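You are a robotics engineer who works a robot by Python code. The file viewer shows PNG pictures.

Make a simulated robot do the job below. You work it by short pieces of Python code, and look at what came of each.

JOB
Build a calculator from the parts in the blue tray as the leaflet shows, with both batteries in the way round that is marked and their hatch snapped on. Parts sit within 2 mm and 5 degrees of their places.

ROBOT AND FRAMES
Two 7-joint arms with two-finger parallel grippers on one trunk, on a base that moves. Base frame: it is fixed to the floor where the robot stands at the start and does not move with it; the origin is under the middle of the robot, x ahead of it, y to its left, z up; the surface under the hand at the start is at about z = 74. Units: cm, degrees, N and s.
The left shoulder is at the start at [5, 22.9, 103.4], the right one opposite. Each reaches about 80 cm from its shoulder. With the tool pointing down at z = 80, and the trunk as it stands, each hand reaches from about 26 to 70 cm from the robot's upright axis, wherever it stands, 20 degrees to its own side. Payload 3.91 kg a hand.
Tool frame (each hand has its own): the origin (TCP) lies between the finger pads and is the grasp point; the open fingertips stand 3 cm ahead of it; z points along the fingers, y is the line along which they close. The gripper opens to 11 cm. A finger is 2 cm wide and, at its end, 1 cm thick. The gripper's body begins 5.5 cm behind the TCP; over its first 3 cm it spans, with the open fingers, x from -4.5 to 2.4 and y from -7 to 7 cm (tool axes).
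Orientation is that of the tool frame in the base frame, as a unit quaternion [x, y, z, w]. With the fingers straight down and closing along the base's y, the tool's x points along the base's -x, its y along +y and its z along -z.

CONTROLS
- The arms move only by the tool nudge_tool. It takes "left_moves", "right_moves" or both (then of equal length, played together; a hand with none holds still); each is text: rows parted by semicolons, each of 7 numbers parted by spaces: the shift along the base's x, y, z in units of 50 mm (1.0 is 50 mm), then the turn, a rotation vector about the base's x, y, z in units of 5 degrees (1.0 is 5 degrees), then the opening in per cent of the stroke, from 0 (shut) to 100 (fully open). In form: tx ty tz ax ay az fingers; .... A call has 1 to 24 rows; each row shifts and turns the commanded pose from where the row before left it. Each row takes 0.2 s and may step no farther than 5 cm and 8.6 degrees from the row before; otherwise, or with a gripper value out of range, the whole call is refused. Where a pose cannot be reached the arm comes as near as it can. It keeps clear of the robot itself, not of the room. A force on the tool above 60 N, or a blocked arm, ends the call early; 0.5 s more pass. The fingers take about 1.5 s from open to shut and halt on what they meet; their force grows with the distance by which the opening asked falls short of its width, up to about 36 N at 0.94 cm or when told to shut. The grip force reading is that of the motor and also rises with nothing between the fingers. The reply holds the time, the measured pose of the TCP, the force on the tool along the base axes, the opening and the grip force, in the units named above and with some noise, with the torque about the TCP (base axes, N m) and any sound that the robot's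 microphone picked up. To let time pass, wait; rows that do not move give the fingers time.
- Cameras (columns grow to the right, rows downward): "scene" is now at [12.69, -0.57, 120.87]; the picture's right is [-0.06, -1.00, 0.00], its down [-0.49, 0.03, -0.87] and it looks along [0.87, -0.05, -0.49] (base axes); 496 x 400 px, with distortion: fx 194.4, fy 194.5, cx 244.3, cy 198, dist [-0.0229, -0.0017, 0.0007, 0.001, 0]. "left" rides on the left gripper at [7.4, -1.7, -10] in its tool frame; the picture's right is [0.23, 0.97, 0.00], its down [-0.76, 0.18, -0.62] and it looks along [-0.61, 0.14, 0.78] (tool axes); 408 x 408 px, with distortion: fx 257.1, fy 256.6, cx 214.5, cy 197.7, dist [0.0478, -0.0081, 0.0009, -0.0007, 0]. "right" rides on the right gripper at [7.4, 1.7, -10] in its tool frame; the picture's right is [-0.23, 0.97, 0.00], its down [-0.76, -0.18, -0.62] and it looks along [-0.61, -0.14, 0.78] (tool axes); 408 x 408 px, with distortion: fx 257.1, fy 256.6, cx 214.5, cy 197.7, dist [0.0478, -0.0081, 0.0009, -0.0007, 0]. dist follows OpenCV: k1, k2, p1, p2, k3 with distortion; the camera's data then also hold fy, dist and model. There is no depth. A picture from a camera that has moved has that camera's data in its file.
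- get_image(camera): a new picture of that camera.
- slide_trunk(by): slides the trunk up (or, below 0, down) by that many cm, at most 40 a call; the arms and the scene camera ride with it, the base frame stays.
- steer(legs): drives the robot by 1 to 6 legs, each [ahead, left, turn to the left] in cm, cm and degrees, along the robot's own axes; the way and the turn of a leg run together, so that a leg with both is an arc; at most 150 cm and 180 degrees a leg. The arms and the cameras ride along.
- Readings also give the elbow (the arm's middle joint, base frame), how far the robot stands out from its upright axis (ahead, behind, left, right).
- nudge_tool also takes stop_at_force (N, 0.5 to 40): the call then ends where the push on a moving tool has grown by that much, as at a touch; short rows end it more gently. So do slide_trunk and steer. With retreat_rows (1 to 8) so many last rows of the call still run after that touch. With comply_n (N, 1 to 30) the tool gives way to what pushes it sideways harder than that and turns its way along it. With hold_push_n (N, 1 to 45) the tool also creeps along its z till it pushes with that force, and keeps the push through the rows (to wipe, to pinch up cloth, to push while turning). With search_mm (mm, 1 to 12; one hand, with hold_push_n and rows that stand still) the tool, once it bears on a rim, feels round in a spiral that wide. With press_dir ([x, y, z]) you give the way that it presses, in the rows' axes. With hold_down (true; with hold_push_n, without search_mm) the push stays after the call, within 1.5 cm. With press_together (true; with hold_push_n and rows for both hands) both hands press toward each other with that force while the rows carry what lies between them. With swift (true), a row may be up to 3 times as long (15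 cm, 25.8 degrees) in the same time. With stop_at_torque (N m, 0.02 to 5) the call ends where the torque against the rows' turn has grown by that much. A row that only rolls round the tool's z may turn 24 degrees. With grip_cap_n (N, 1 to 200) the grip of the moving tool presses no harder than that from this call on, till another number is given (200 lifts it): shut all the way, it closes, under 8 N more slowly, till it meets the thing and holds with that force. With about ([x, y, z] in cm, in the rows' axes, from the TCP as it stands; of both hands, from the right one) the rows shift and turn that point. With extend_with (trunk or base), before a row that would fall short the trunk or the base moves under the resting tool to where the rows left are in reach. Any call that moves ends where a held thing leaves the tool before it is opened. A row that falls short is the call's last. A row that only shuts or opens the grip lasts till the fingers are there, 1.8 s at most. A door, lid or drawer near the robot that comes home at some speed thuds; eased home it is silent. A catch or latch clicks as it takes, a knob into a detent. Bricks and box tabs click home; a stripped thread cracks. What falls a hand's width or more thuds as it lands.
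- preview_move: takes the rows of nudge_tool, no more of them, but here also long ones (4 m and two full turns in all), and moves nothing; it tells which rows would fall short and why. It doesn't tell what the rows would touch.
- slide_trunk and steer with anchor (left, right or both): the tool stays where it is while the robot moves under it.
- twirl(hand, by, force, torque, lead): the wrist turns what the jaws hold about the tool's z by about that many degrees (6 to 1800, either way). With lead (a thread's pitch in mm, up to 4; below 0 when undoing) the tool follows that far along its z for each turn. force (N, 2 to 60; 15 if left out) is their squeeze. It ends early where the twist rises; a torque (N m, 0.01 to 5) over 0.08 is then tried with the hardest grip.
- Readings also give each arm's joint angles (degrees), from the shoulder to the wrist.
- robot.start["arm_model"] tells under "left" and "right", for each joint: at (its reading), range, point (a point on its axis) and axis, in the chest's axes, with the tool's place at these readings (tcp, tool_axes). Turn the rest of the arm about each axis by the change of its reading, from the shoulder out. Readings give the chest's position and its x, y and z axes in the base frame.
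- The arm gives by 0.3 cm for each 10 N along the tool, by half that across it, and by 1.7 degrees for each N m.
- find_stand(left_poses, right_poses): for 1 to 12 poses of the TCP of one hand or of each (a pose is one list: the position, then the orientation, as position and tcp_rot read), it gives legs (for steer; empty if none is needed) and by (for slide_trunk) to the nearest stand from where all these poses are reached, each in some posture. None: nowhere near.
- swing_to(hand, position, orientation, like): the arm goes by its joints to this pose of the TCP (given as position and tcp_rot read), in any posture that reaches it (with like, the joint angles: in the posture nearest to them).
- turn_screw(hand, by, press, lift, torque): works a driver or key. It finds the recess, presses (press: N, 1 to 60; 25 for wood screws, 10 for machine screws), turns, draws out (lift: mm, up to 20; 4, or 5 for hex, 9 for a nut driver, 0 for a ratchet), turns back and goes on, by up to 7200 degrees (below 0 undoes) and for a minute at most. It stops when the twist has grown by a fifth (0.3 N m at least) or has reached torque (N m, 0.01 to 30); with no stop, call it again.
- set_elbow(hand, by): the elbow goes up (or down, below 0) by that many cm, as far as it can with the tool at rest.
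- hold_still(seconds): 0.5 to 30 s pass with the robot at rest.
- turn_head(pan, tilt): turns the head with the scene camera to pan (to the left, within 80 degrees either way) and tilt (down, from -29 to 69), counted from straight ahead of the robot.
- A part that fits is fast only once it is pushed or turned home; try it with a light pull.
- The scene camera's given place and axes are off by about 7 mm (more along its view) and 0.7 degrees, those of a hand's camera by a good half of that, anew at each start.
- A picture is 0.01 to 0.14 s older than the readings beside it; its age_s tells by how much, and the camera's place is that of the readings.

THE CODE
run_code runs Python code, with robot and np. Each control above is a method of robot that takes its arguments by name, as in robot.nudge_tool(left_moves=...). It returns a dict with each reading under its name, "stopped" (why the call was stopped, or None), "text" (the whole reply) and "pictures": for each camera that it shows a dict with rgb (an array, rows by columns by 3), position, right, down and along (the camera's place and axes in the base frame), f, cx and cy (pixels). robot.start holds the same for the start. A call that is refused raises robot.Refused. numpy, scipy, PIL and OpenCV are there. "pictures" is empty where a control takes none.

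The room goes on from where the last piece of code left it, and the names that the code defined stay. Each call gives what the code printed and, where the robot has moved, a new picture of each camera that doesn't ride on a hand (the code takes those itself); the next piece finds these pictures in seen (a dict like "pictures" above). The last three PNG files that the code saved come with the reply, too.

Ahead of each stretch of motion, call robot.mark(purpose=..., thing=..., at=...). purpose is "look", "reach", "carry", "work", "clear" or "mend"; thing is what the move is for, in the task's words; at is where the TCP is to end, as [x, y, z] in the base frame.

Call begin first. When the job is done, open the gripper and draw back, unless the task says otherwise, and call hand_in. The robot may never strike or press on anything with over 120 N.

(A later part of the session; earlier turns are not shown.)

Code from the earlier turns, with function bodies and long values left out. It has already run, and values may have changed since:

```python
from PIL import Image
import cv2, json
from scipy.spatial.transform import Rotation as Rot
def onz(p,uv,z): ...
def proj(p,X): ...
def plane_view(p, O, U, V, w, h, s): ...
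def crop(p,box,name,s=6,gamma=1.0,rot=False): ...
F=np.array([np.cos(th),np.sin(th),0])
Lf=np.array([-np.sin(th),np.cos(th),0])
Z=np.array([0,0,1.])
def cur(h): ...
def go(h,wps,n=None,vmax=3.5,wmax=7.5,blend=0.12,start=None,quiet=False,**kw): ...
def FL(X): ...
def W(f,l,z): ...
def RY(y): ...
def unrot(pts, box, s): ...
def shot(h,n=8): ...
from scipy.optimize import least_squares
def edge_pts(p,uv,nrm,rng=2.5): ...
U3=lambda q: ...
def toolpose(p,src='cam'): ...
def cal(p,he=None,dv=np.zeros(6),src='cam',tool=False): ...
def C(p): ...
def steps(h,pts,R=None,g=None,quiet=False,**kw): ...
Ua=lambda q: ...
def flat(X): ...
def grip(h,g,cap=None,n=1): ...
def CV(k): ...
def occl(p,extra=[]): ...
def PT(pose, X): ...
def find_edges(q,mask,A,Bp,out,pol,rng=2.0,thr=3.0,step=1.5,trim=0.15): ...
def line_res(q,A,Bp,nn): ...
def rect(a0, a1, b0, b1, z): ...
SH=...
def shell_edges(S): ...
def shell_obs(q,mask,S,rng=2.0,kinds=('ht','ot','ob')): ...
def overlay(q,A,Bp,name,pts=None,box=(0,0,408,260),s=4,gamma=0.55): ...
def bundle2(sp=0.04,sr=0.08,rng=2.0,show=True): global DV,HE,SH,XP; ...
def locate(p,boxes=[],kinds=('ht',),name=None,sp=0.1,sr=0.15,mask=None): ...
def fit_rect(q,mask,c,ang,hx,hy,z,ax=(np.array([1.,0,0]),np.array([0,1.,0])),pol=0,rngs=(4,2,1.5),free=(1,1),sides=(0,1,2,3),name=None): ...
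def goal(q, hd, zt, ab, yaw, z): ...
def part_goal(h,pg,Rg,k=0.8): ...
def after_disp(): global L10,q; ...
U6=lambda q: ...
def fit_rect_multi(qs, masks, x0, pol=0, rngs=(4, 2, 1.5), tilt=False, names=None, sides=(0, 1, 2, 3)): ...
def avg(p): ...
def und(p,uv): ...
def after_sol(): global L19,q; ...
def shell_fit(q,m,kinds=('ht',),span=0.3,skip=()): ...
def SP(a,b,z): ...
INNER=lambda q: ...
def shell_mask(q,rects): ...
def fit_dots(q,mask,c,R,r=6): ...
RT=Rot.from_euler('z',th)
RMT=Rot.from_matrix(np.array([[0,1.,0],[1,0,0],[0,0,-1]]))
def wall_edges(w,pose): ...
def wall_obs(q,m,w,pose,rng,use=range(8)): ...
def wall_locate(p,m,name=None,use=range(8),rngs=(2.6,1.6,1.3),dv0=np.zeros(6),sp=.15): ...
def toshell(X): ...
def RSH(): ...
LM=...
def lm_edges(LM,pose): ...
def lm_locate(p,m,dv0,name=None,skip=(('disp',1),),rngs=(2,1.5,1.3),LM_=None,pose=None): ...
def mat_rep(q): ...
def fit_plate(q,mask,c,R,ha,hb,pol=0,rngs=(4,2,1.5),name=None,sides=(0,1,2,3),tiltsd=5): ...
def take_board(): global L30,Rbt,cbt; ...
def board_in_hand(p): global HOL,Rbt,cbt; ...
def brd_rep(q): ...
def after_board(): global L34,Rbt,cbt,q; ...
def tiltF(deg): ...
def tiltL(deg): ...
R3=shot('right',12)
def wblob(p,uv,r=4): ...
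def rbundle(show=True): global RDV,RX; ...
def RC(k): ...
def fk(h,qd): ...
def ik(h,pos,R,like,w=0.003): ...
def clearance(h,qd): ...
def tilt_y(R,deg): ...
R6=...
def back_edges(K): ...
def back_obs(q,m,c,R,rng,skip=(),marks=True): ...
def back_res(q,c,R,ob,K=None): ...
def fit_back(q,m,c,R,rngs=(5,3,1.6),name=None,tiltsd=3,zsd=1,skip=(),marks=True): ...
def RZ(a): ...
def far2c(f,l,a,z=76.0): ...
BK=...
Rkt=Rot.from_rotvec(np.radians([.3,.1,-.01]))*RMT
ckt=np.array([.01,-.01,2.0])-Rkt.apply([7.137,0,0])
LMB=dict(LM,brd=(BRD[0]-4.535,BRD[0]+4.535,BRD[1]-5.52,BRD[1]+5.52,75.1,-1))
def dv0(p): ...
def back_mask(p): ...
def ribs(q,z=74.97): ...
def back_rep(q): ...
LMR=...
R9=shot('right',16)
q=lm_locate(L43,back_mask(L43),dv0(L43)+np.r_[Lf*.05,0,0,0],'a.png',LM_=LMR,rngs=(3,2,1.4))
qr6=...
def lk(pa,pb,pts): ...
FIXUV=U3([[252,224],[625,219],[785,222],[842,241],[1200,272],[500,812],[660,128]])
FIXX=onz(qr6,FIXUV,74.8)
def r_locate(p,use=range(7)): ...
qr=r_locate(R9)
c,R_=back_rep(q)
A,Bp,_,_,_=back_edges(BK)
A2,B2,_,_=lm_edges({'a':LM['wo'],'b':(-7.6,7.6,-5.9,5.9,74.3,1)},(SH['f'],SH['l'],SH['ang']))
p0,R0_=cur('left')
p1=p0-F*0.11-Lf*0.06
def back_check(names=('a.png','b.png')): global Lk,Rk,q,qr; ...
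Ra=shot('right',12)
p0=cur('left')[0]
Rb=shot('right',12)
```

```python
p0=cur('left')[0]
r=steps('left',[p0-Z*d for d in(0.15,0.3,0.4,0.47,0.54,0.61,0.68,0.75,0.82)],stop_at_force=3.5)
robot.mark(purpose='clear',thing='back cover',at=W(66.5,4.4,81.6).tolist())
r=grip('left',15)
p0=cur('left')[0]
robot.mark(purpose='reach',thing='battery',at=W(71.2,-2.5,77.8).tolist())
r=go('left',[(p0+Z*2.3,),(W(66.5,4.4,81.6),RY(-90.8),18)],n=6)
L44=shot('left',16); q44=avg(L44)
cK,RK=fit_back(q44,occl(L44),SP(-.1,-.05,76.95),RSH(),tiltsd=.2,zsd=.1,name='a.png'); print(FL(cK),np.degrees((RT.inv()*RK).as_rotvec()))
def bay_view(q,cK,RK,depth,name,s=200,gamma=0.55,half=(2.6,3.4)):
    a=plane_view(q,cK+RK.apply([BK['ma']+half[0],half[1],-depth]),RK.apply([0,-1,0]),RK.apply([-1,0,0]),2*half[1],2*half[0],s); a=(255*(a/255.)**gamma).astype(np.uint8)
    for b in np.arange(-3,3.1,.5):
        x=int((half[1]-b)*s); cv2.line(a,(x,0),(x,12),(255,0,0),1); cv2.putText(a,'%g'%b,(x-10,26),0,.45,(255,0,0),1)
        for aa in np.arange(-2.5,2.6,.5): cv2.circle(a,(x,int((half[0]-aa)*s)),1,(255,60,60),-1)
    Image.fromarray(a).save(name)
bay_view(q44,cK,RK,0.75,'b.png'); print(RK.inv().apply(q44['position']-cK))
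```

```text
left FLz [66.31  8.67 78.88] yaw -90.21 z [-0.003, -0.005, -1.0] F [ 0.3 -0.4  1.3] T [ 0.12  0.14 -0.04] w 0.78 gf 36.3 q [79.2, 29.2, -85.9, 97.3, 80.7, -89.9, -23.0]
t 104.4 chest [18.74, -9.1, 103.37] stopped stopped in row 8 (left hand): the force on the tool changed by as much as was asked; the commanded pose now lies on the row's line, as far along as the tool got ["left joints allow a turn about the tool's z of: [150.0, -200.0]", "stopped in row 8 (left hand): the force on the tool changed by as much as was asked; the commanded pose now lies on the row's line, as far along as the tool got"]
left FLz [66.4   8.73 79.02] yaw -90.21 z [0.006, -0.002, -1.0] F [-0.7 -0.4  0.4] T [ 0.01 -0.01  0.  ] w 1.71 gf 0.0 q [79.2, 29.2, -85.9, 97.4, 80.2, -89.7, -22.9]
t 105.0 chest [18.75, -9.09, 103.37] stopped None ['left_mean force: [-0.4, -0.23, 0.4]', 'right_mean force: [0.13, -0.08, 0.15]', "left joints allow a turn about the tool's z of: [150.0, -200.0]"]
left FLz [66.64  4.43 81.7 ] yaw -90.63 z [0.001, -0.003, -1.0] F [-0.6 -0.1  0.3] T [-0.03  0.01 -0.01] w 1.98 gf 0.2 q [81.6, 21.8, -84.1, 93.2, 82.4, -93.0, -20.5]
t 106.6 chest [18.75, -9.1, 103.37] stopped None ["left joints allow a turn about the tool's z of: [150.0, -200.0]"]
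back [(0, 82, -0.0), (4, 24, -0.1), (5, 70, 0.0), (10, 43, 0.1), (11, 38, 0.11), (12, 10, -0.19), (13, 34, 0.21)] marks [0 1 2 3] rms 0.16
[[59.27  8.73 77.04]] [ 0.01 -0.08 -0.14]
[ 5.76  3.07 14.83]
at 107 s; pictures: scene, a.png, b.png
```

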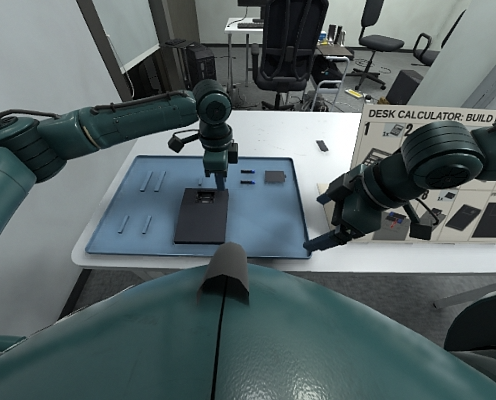

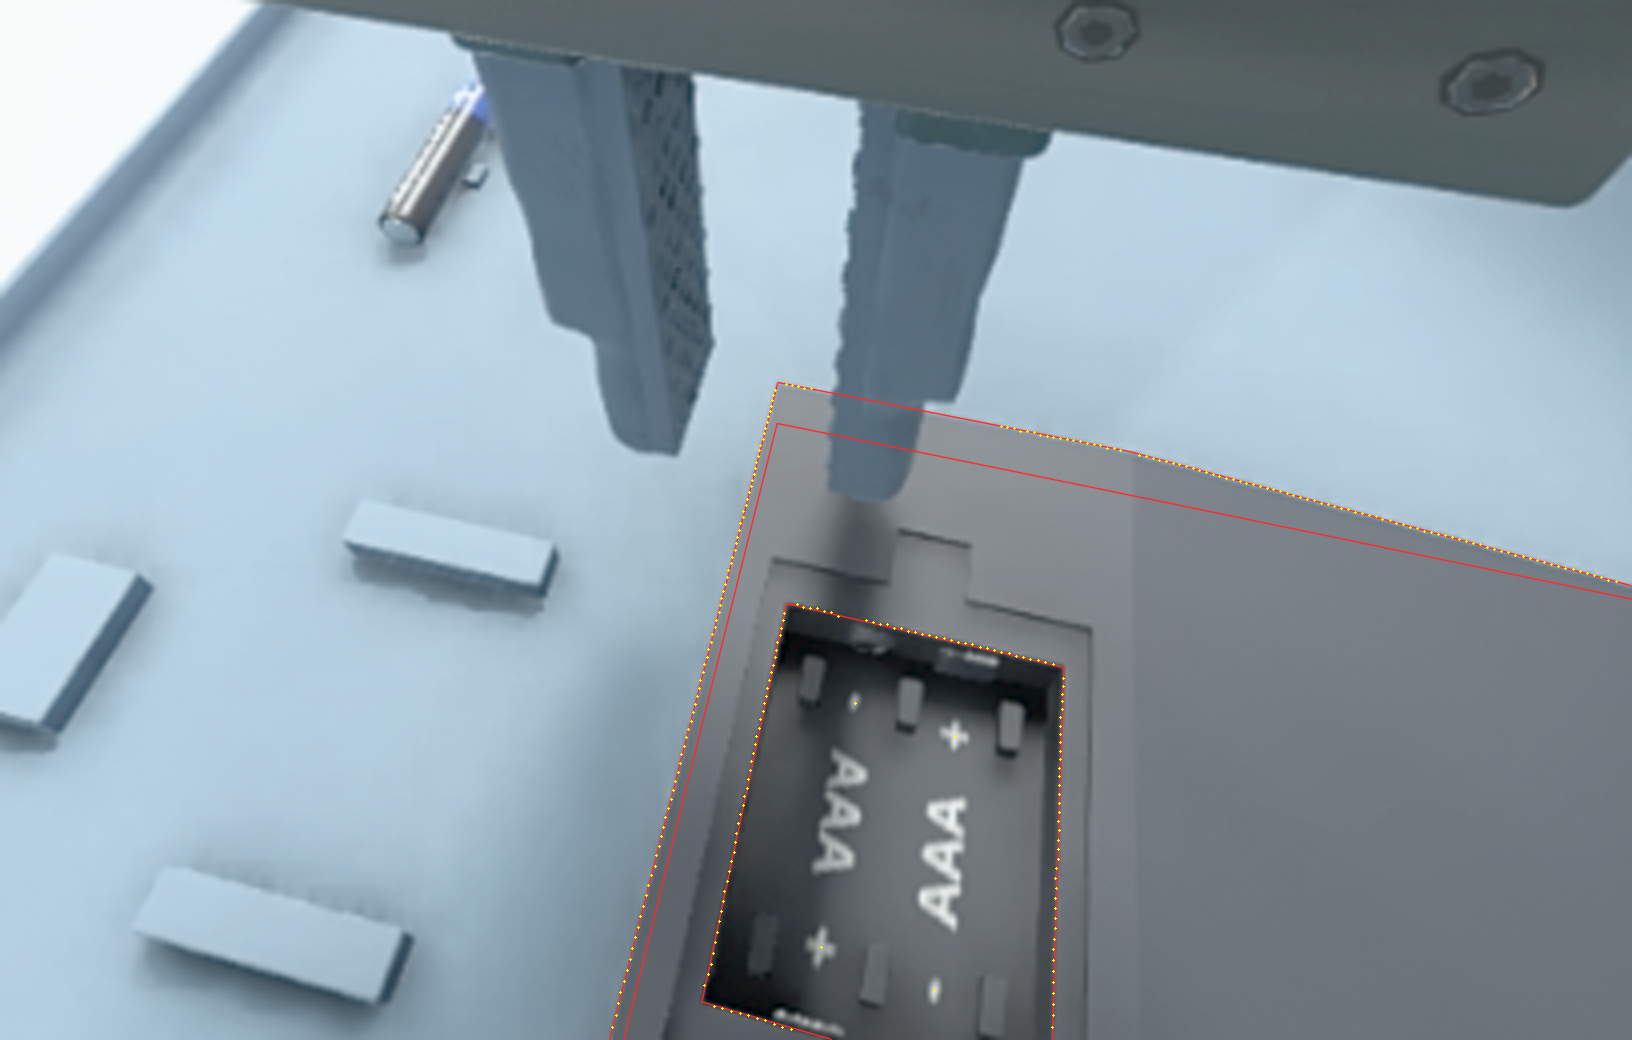

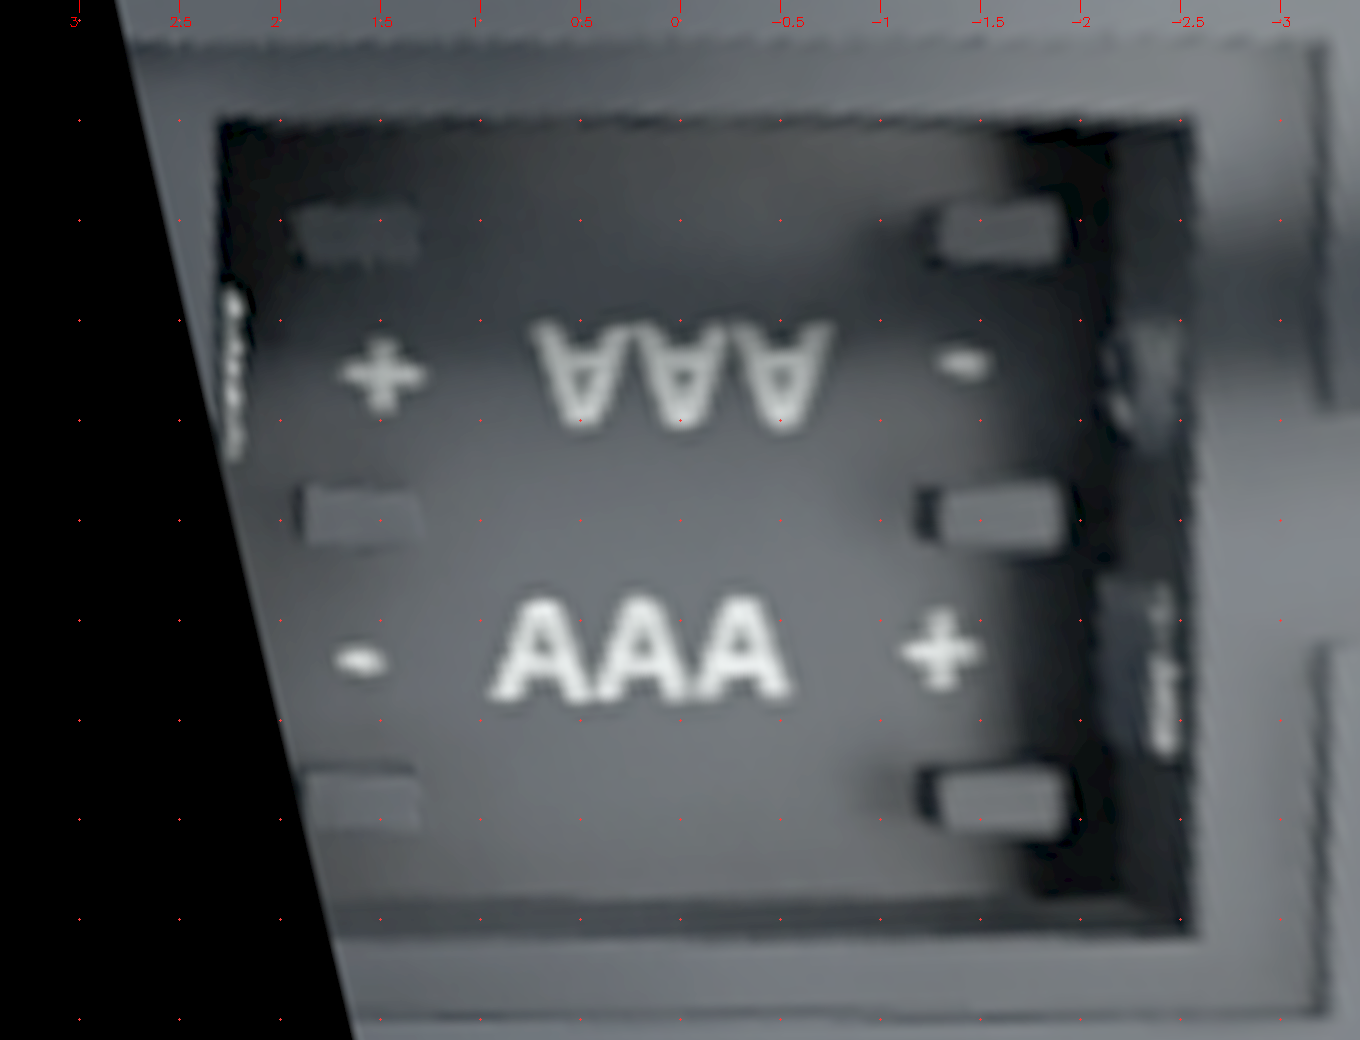

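```python
r=go('left',[(W(70.3,-1.2,81.2),),(W(71.2,-2.55,79.3),RY(-90.8),18)],n=6)
L45=shot('left',10); q=avg(L45)
def cyl_sil(q,c,ax,hl,rad=0.525,n=14):
    o=q['position']-c; op=o-ax*(o@ax); D=np.linalg.norm(op); e1=op/D; e2=np.cross(ax,e1); ph=np.arccos(rad/D); X=[];N=[]
    for s in(1,-1):
        nv=np.cos(ph)*e1+s*np.sin(ph)*e2
        for t in np.linspace(-hl+.15,hl-.15,2*n): X.append(c+ax*t+rad*nv); N.append(nv)
    for s in(1,-1):
        front=(o@ax)*s>hl
        for a in np.linspace(-.9,.9,n):
            nv=(-1 if front else 1)*np.cos(a)*e1+np.sin(a)*e2; X.append(c+s*ax*hl+(rad-.02)*nv); N.append(nv*.6+s*ax)
    return np.array(X),np.array(N)
def fit_cyl(q,m,c,ax,hl=2.17,up=Z,name=None,rngs=(5,3,1.8),box=(150,80,290,220),hlsd=.1):
    e2=np.cross(up,ax); x=np.zeros(4)
    def P_(x):
        a=ax+e2*np.radians(x[2]); return c+ax*x[0]+e2*x[1],a/np.linalg.norm(a),hl+x[3]
    for rng in rngs:
        X,N=cyl_sil(q,*P_(x)); uv=proj(q,X); nn=proj(q,X+N*.01)-uv; nn/=np.linalg.norm(nn,axis=1)[:,None]
        ok=(uv>3).all(1)&(uv<404).all(1); ok[ok]=m[uv[ok,1].astype(int),uv[ok,0].astype(int)]==0; e,g=edge_pts(q,uv[ok],nn[ok],rng)
        s=least_squares(lambda x:np.r_[((proj(q,cyl_sil(q,*P_(x))[0])[ok]-e)*nn[ok]).sum(1)/.5,x/np.array([2,2,10,hlsd])],x,loss='cauchy'); x=s.x
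    c2,a2,h2=P_(x); print('cyl n',ok.sum(),'med res %.2f'%(np.median(np.abs(s.fun[:-4]))*.5),'half %.3f'%h2,'turn %.2f'%x[2])
    if name: overlay(q,[],[],name,proj(q,cyl_sil(q,c2,a2,h2)[0]),box=box,s=7,gamma=.7)
    return c2,a2,h2
cb,ab,hb_=fit_cyl(q,occl(L45),W(71.2,-2.5,74.83),RZ(-.8).apply([0,1,0]),name='a.png'); print(FL(cb),FL(ab),FL(q['t']))
_=fit_cyl(RC('R3'),occl(R3),W(71.2,-2.5,74.83),RZ(-.8).apply([0,1,0])); print(FL(_[0]))
_=fit_cyl(RC('R3'),occl(R3),W(75.75,-2.55,74.83),RZ(-.8).apply([0,1,0])); print(FL(_[0]))
```

```text
left FLz [71.04 -2.69 79.36] yaw -91.14 z [-0.006, -0.001, -1.0] F [ 0.1 -0.7  0.3] T [ 0.03 -0.04  0.01] w 1.98 gf 0.1 q [80.4, 5.9, -85.1, 70.7, 80.0, -90.6, -27.4]
t 108.2 chest [18.75, -9.1, 103.37] stopped None ["left joints allow a turn about the tool's z of: [140.0, -200.0]"]
cyl n 84 med res 0.39 half 2.117 turn -0.17
[[71.26 -2.66 74.83]] [[0.02 1.   0.  ]] [[71.01 -2.68 79.37]]
cyl n 84 med res 0.49 half 2.109 turn 3.80
[[71.1  -2.68 74.83]]
cyl n 72 med res 0.39 half 1.946 turn 0.15
[[75.7  -2.48 74.83]]
at 108 s; pictures: scene, a.png
```

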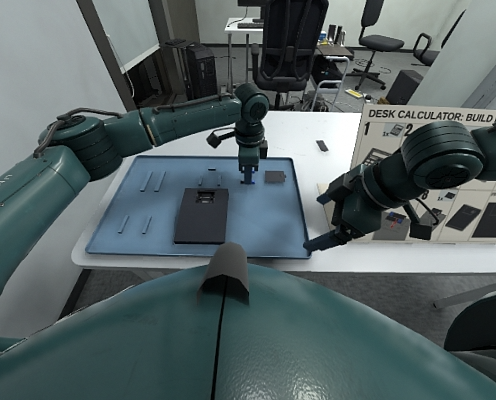

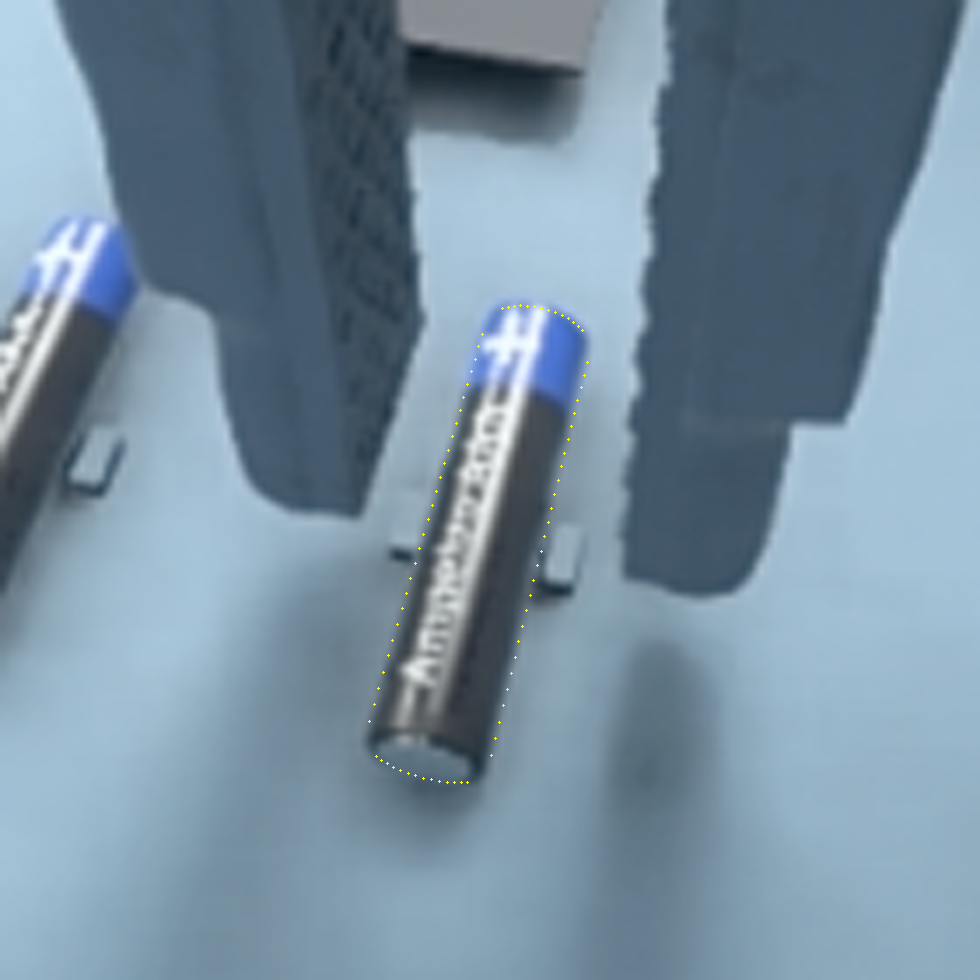

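```python
p0,R0_=cur('left'); tip=q['t']+q['Rt']@[0,0,3]; d=cb-tip; d[2]=0; p1=p0+d*0.85
r=steps('left',[p0+d*.5-Z*.3]+[p1-Z*z for z in [0.6,0.9,1.15,1.33]+list(np.arange(1.43,2.0,0.07))],g=13.3,stop_at_force=2.5)
L46=shot('left',8); q=avg(L46); print(FL(q['t'])); crop(L46,(150,80,290,220),'a.png',6,0.7,rot=True)
```

```text
left FLz [71.29 -2.6  77.7 ] yaw -91.14 z [-0.006, -0.001, -1.0] F [-0.8  0.2 -0.5] T [ 0.01 -0.01 -0.01] w 1.49 gf 0.0 q [79.7, 5.5, -87.0, 69.3, 80.0, -88.3, -28.1]
t 110.8 chest [18.75, -9.1, 103.36] stopped stopped in row 11 (left hand): the force on the tool changed by as much as was asked; the commanded pose now lies on the row's line, as far along as the tool got ["left joints allow a turn about the tool's z of: [140.0, -220.0]", "stopped in row 11 (left hand): the force on the tool changed by as much as was asked; the commanded pose now lies on the row's line, as far along as the tool got"]
[[71.28 -2.69 77.72]]
at 111 s; pictures: scene, a.png
```

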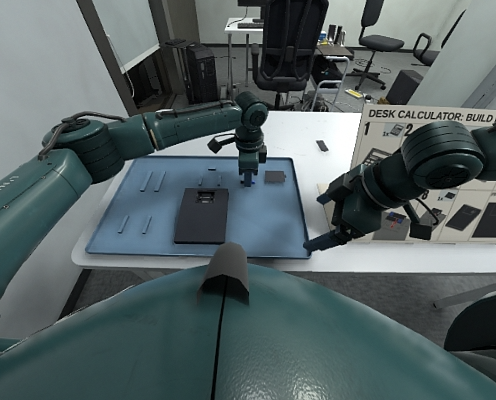

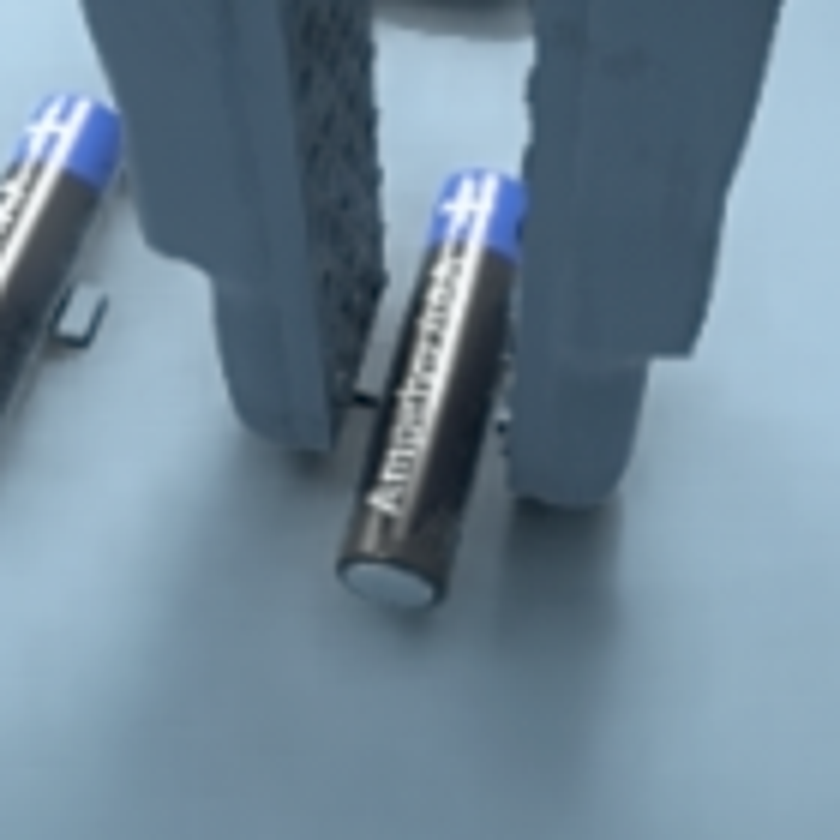

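```python
r=grip('left',0,15)
if 0.85<r['left_grip_width']<1.1:
    SA=0.71; ZS=BK['zf']-0.525
    Rg=RK*Rot.from_euler('y',21,degrees=True)*RMT.inv(); print(FL(Rg.apply([0,0,1])))
    cbt=np.array([0.0,0,2.89]); pH=cK+RK.apply([BK['ma']-SA,0.06,1.15])-Rg.apply(cbt)
    robot.mark(purpose='carry',thing='battery',at=(pH-Z*1.5).tolist())
    p0=cur('left')[0]; r=go('left',[(p0+Z*4.0,),(pH+Z*1.2,Rg),(pH,)],n=12)
    L47=shot('left',12); qt=cal(L47,tool=True); q=avg(L47)
    def fmask(p):
        qt=cal(p,tool=True); m=np.zeros((408,408),np.uint8); w=p['w']/2+.05
        uv=proj(qt,[[x,y,z] for x in(-1,1) for y in(-w,-w-1) for z in(-5,3)]); cv2.fillConvexPoly(m,cv2.convexHull(uv.round().astype(np.int32)),1); return cv2.dilate(m,np.ones((3,3),np.uint8))
    cbt,abt,hbt=fit_cyl(qt,fmask(L47),cbt,np.array([1.,0,0]),hl=2.16,up=np.array([0,0,-1.]),name='a.png',rngs=(3,1.8),hlsd=.03); print(cbt,abt)
    CBOX=[((-2.4,2.4),(-.55,.55),(2.3,3.45))]
    cK,RK=fit_back(q,occl(L47,CBOX),cK,RK,tiltsd=.2,zsd=.1,name='b.png')
    def bat_rep(q,sa,sb):
        o=RK.inv().apply(q['t']+q['Rt']@cbt-cK)-[BK['ma']+sa*SA,sb*0.06,-ZS]; ax=RK.inv().apply(q['Rt']@abt); print('battery off',o,'axis',ax.round(3),'back',FL(cK)[0]); return o
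    o=bat_rep(q,-1,1)
```

```text
left FLz [71.28 -2.59 77.7 ] yaw -91.14 z [-0.006, -0.001, -1.0] F [-0.1  0.1  0.1] T [ 0.    0.04 -0.03] w 0.98 gf 14.1 q [79.7, 5.5, -86.9, 69.3, 80.0, -88.3, -28.1]
t 111.5 chest [18.75, -9.1, 103.36] stopped None ['left_mean force: [-0.11, -0.06, -0.06]', 'right_mean force: [-0.14, 0.13, -0.08]', "left joints allow a turn about the tool's z of: [140.0, -220.0]"]
[[-0.36  0.   -0.93]]
left FLz [64.27  8.59 80.93] yaw -90.20 z [-0.358, 0.001, -0.934] F [ 0.5  0.  -1.3] T [ 0.    0.   -0.01] w 0.98 gf 13.6 q [79.8, 24.6, -84.1, 85.0, 98.9, -101.3, -29.0]
t 114.2 chest [18.76, -9.1, 103.36] stopped None ["left joints allow a turn about the tool's z of: [140.0, -200.0]"]
cyl n 49 med res 0.69 half 2.160 turn -3.89
[-0.06 -0.16  2.89] [1.   0.07 0.  ]
back [(0, 62, -0.3), (1, 95, 0.1), (4, 1, -0.6), (5, 72, 0.09), (8, 79, -0.48), (10, 13, 0.2), (11, 17, 0.5), (12, 35, 0.1)] marks [0] rms 0.39
battery off [-0.14 -0.34  1.9 ] axis [ 0.06  1.   -0.03] back [59.25  8.81 77.08]
at 114 s; pictures: scene, a.png, b.png
```

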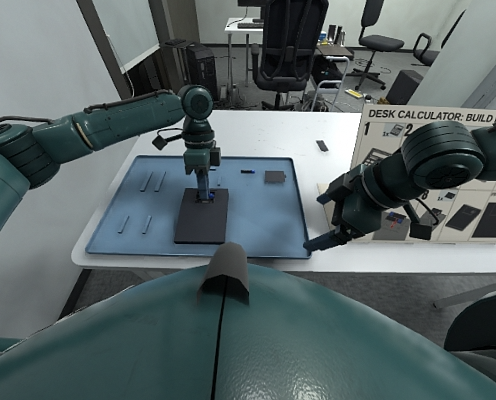

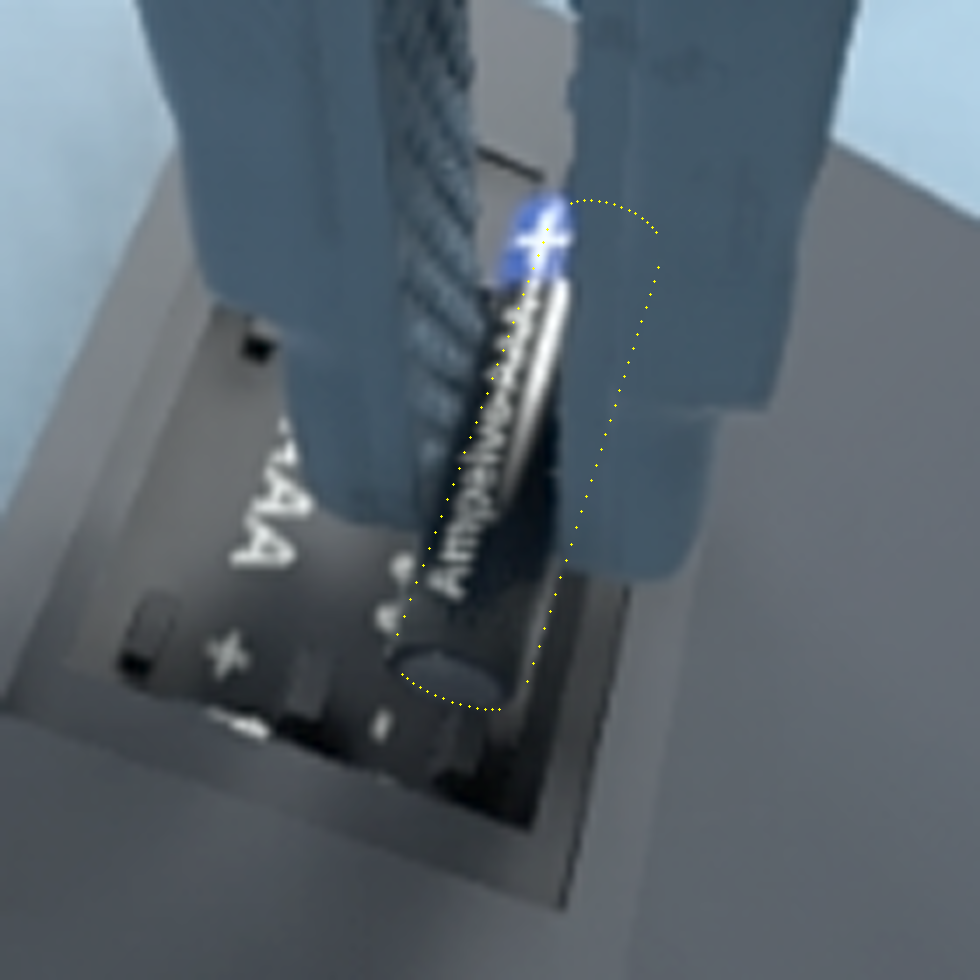

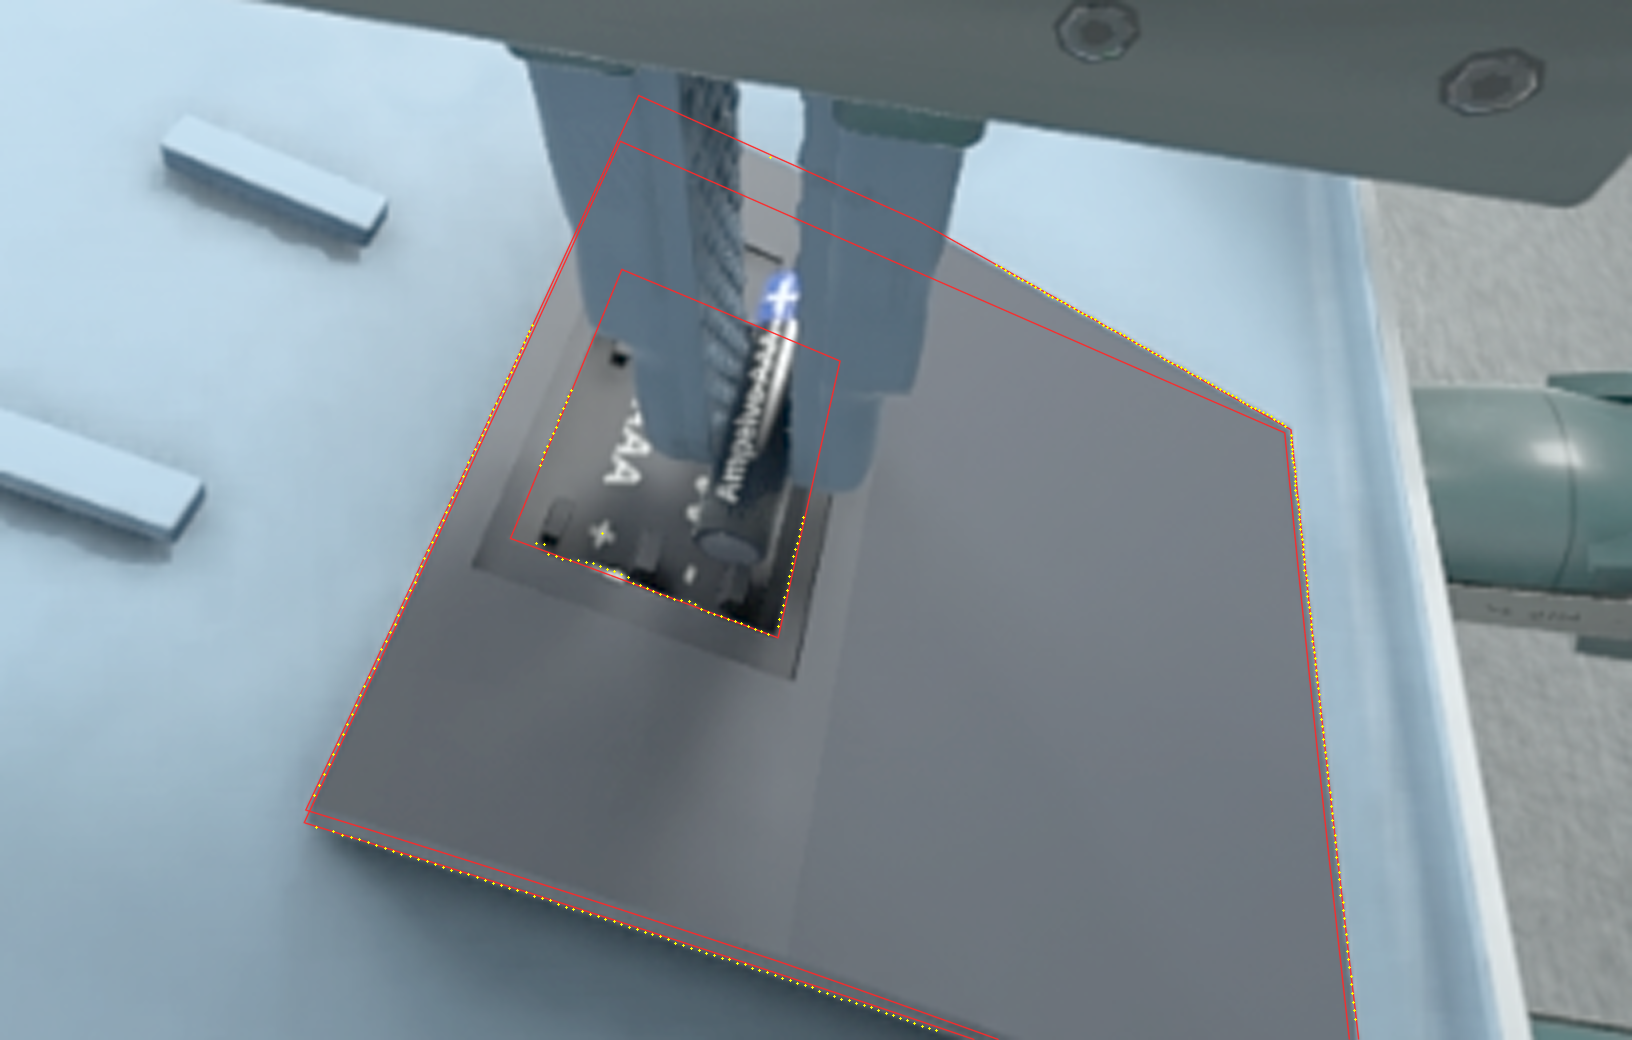

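```python
BK['H']=2.62
BX=(150,80,290,220)
print(onz(cal(L47,tool=True),unrot([450,681],BX,7),2.89),onz(cal(L46,tool=True),unrot([390,583],BX,6),2.89),onz(cal(L46,tool=True),unrot([478,169],BX,6),2.89-.51),onz(cal(L47,tool=True),unrot([553,194],BX,7),2.89-.5))
c46=fit_cyl(cal(L46,tool=True),fmask(L46),np.array([0,0,2.89]),np.array([1.,0,0]),hl=2.16,up=np.array([0,0,-1.]),rngs=(3,1.8)); print(c46)
cK,RK=fit_back(q,occl(L47,CBOX),cK,RK,tiltsd=.15,zsd=.1,rngs=(2,1.5),skip=(6,7,8,9))
cbt=np.array([-0.05,0,2.89]); abt=np.array([1.,0,0]); o=bat_rep(q,-1,1)
bay_view(q,cK,RK,0.152,'a.png',s=160)
```

```text
[[2.14 0.02 2.89]] [[ 2.12 -0.02  2.89]] [[-2.17  0.15  2.38]] [[-2.2   0.2   2.39]]
cyl n 59 med res 0.80 half 2.118 turn -4.20
(array([-0.02, -0.12,  2.89]), array([1.  , 0.07, 0.  ]), np.float64(2.117614164326488))
back [(0, 62, -0.1), (1, 96, -0.1), (4, 1, -0.5), (5, 72, 0.0), (10, 13, 0.3), (11, 17, 0.2), (12, 35, -0.49)] marks [0] rms 0.26
battery off [ 0.02 -0.28  1.9 ] axis [ 0.  1. -0.] back [59.24  8.76 77.03]
at 114 s; pictures: a.png
```

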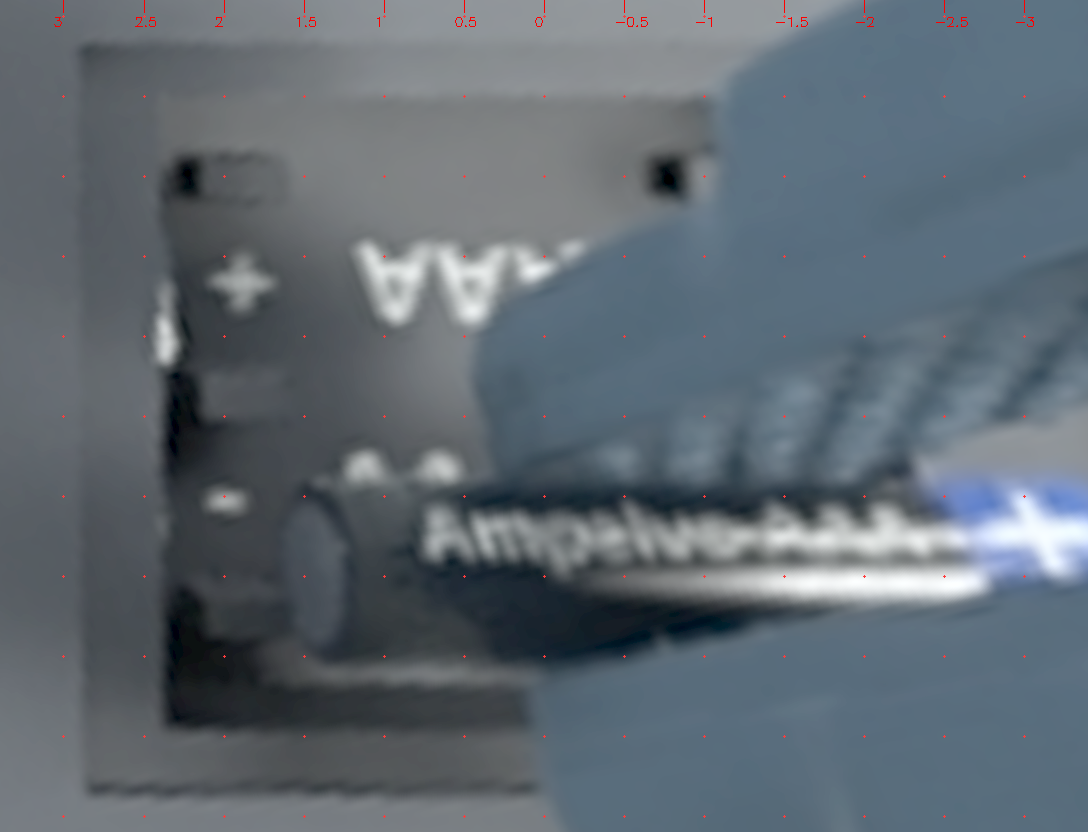

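```python
cbt=np.array([-0.025,0,2.89]); o=bat_rep(q,-1,1)
def bat_check(sa,sb,name=None,extra=[]):
    global q,cK,RK,Lb
    Lb=shot('left',10); q=avg(Lb)
    cK,RK=fit_back(q,occl(Lb,CBOX+extra),cK,RK,tiltsd=.1,zsd=.1,rngs=(4,2,1.5),skip=(6,7,8,9))
    if name: crop(Lb,(150,60,310,220),name,6,0.55,rot=True)
    return bat_rep(q,sa,sb)
p0=cur('left')[0]; d=-RK.apply([o[0],o[1],0])*0.85
r=steps('left',[p0+d*.6-Z*.15,p0+d-Z*.4,p0+d-Z*.58,p0+d-Z*.66])
o=bat_check(-1,1,'a.png')
```

```text
battery off [ 0.02 -0.25  1.9 ] axis [ 0.  1. -0.] back [59.24  8.76 77.03]
left FLz [64.32  8.86 80.24] yaw -90.20 z [-0.358, 0.001, -0.934] F [0.2 0.3 0.8] T [ 0.03 -0.05 -0.01] w 0.98 gf 13.0 q [79.2, 24.9, -84.3, 84.9, 98.3, -100.8, -29.6]
t 115.2 chest [18.75, -9.09, 103.36] stopped None ["left joints allow a turn about the tool's z of: [140.0, -200.0]"]
back [(0, 55, 0.0), (1, 98, 0.0), (4, 3, -0.21), (5, 74, -0.0), (10, 4, 0.2), (11, 11, 0.1), (12, 18, -0.4)] marks [0] rms 0.18
battery off [0.08 0.08 1.28] axis [-0.  1. -0.] back [59.21  8.76 77.03]
at 115 s; pictures: scene, a.png
```

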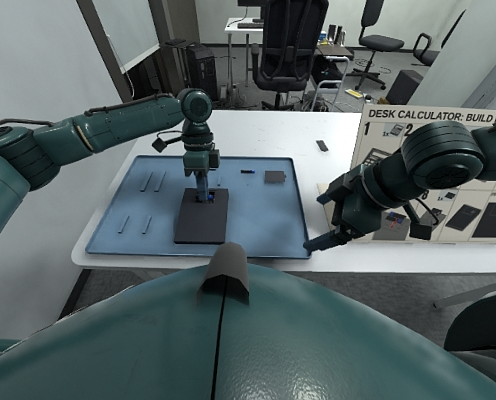

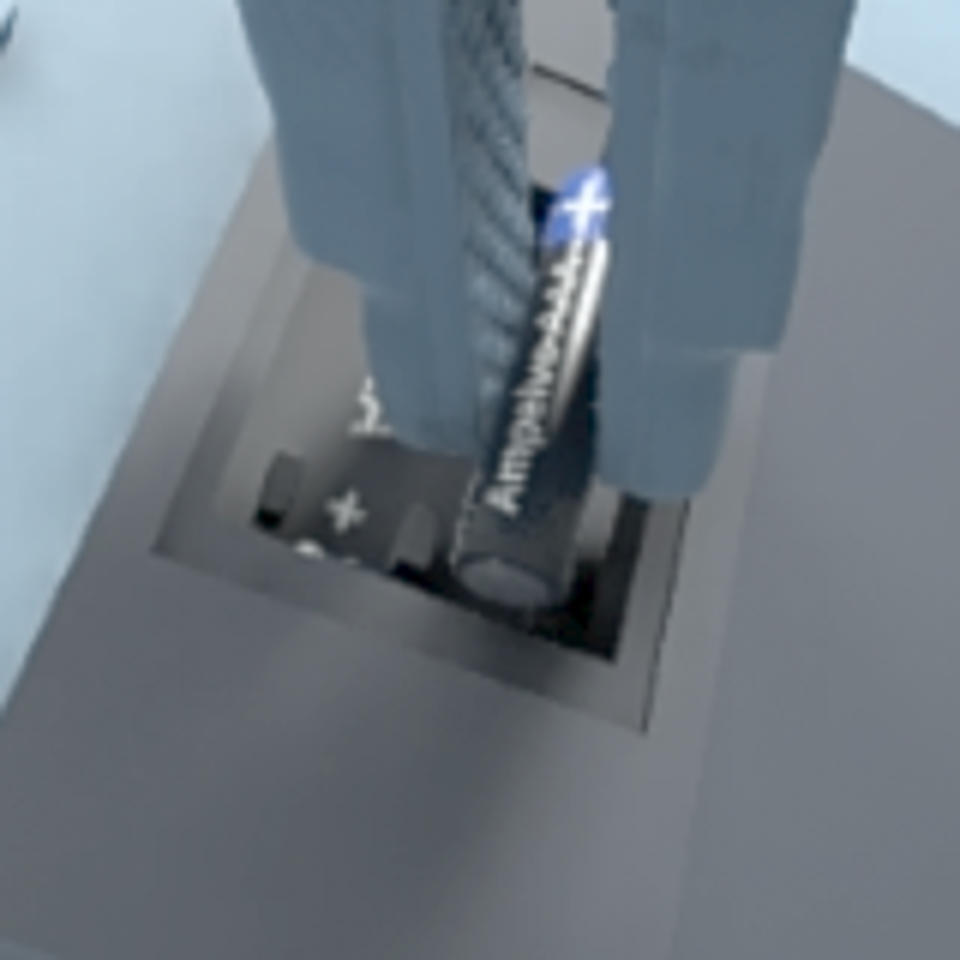

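```python
p0=cur('left')[0]; d=-RK.apply([0.04,0.055,0])
r=steps('left',[p0+d-Z*z for z in [0.02]+list(np.arange(0.1,1.2,0.08))],stop_at_force=3)
o=bat_check(-1,1,'a.png')
```

```text
left FLz [64.27  8.83 79.35] yaw -90.20 z [-0.358, 0.001, -0.934] F [ 0.4  1.1 -0.4] T [ 0.02 -0.01  0.01] w 0.98 gf 13.4 q [78.3, 24.8, -84.7, 84.5, 97.5, -100.1, -30.0]
t 118.5 chest [18.75, -9.1, 103.36] stopped stopped in row 14 (left hand): the force on the tool changed by as much as was asked; the commanded pose now lies on the row's line, as far along as the tool got ["left joints allow a turn about the tool's z of: [140.0, -200.0]", "stopped in row 14 (left hand): the force on the tool changed by as much as was asked; the commanded pose now lies on the row's line, as far along as the tool got"]
back [(0, 52, -0.0), (1, 98, 0.0), (5, 77, -0.0), (10, 3, 0.3), (11, 9, 0.1), (12, 20, -0.51)] marks [0] rms 0.20
battery off [0.   0.01 0.36] axis [ 0.  1. -0.] back [59.33  8.7  77.03]
at 118 s; pictures: scene, a.png
```

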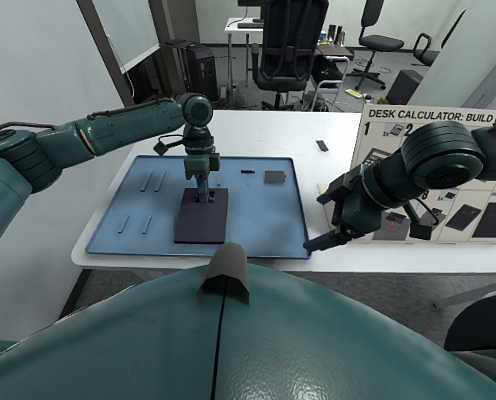

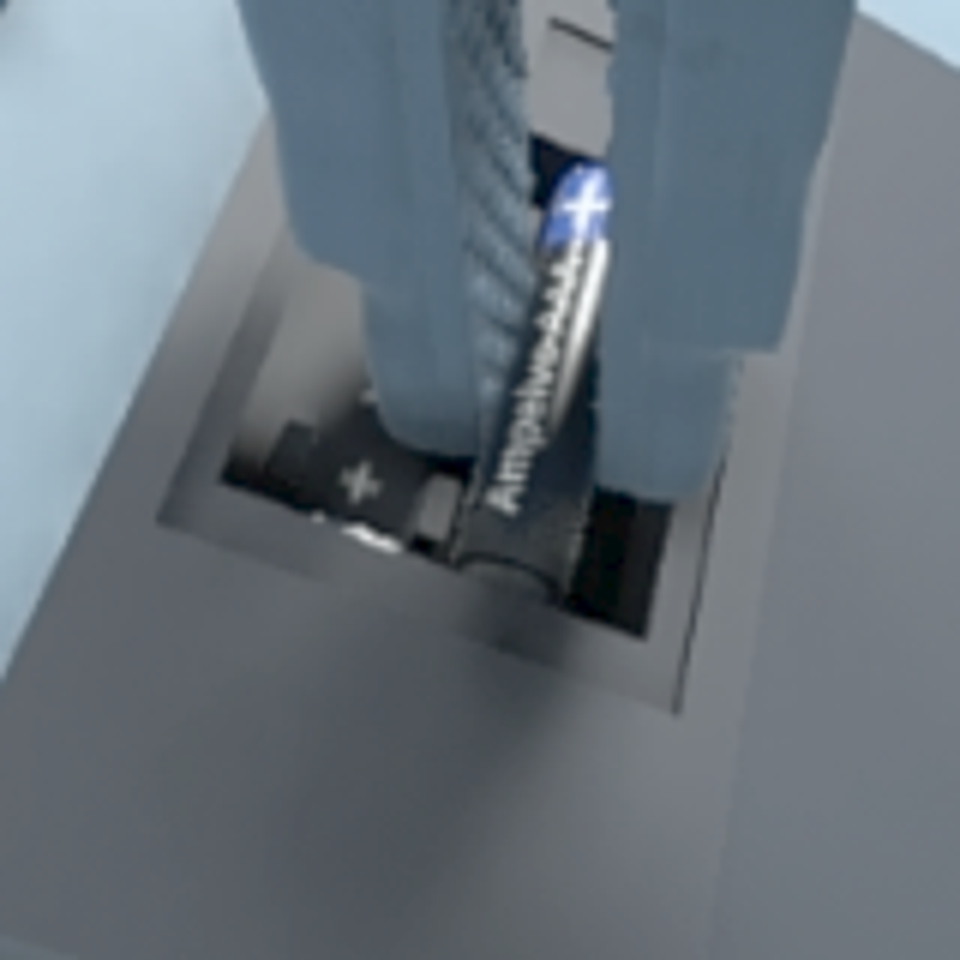

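```python
robot.mark(purpose='clear',thing='battery',at=(cur('left')[0]+Z*.07).tolist())
p0=cur('left')[0]; r=steps('left',[p0+Z*.07,p0+Z*.07],g=[0,12.5])
o=bat_check(-1,1,None,extra=[((-2.4,2.4),(-.7,.7),(2.3,3.9))])
def slot_overlay(q,name,slots,box=(150,60,310,220),s=6):
    pts=np.concatenate([proj(q,cyl_sil(q,cK+RK.apply([BK['ma']+sa*SA,sb*0.06,-ZS]),RK.apply([0,1,0]),2.165)[0]) for sa,sb in slots]); overlay(q,[],[],name,pts,box=box,s=s)
slot_overlay(q,'a.png',[(-1,1)])
```

```text
left FLz [64.38  8.97 79.45] yaw -90.20 z [-0.358, 0.001, -0.934] F [-0.1 -0.  -0.2] T [-0.03 -0.01 -0.01] w 1.36 gf 0.1 q [78.4, 24.8, -84.6, 84.6, 97.6, -100.2, -29.9]
t 119.1 chest [18.75, -9.1, 103.36] stopped None ["left joints allow a turn about the tool's z of: [140.0, -200.0]"]
back [(0, 50, 0.02), (1, 98, -0.0), (5, 72, -0.01), (10, 4, 0.26), (11, 8, 0.11), (12, 17, -0.6)] marks [0] rms 0.21
battery off [0.   0.01 0.46] axis [ 0.  1. -0.] back [59.34  8.73 77.03]
at 119 s; pictures: scene, a.png
```

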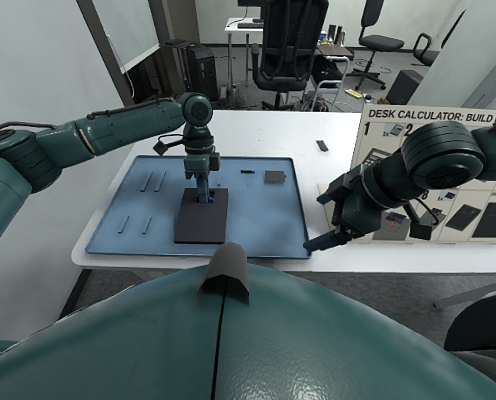

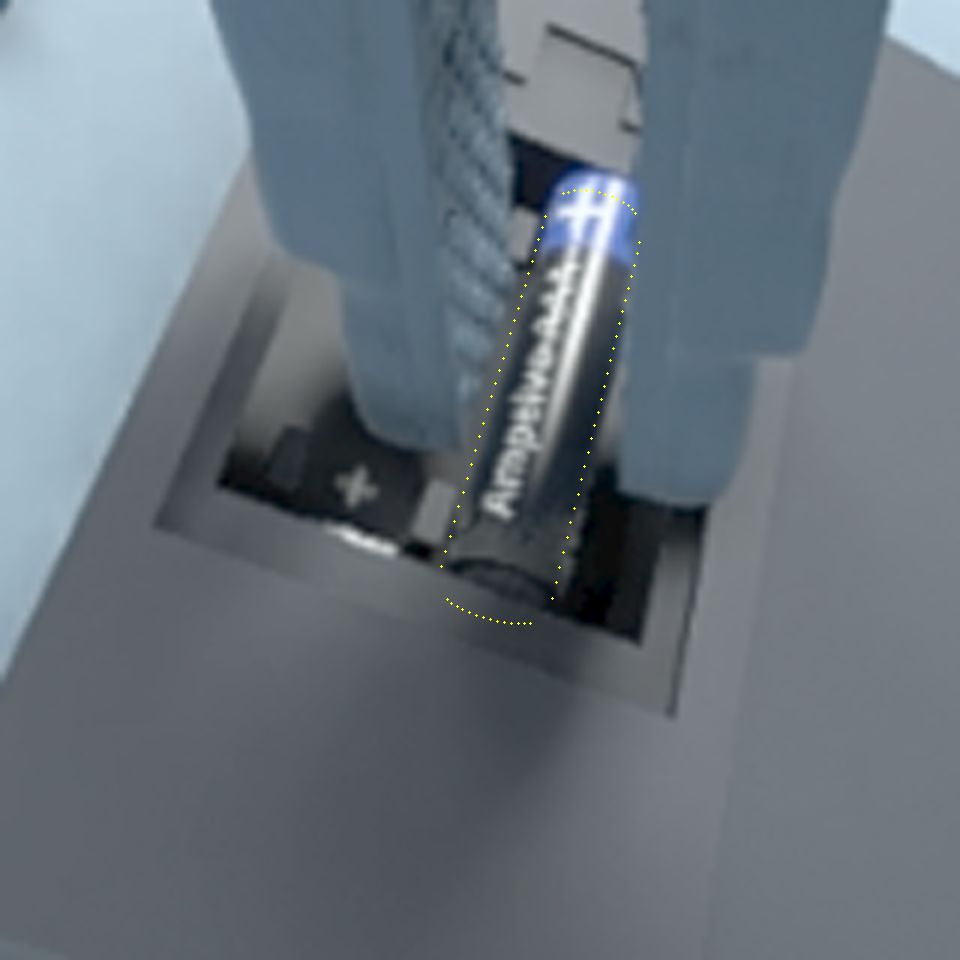

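```python
Rv=RK*RMT.inv()
def KP(a,b,z,R): return cK+RK.apply([BK['ma']+a,b,z])-R.apply([0,0,3.12])
robot.mark(purpose='work',thing='battery',at=KP(-SA,0,-0.23,Rv).tolist())
p0,R0_=cur('left'); corr=q['tcp']-q['t']
r=go('left',[(p0-R0_.apply([0,0,1.3]),None,12.5),(KP(-SA+.1,0.05,0.7,Rv)+corr,Rv,0)],n=6)
p0=cur('left')[0]
r=steps('left',[p0-Z*z for z in [0.25,0.45]+list(np.arange(0.57,1.75,0.1))],stop_at_force=14)
cbt=np.array([0,0,3.12+0.525]); o=bat_check(-1,1,None,extra=[((-2.4,2.4),(-.7,.7),(3,4.3))]); slot_overlay(q,'a.png',[(-1,1)])
```

```text
left FLz [63.37  8.85 80.99] yaw -90.21 z [0.004, 0.002, -1.0] F [-0.1  0.1 -0.6] T [-0.    0.01  0.02] w 0.0 gf 11.3 q [80.7, 31.6, -85.0, 105.4, 82.2, -92.1, -17.5]
t 120.6 chest [18.74, -9.1, 103.36] stopped None ["left joints allow a turn about the tool's z of: [150.0, -190.0]"]
left FLz [63.41  8.79 79.75] yaw -90.31 z [0.003, 0.001, -1.0] F [-1.5 -0.2 13.2] T [-0.    0.05  0.02] w 0.0 gf 10.8 q [79.3, 31.8, -85.6, 105.0, 80.8, -90.9, -18.0]
t 123.7 chest [18.75, -8.97, 103.41] stopped None ["left joints allow a turn about the tool's z of: [150.0, -200.0]", 'heard: snap']
back [(0, 66, 0.1), (1, 55, -0.0), (5, 88, -0.1), (10, 19, -0.0), (11, 14, 0.05), (12, 16, -0.24)] marks [0] rms 0.21
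battery off [ 0.11  0.02 -0.07] axis [ 0.  1. -0.] back [59.3   8.67 76.94]
at 124 s; pictures: scene, a.png
```

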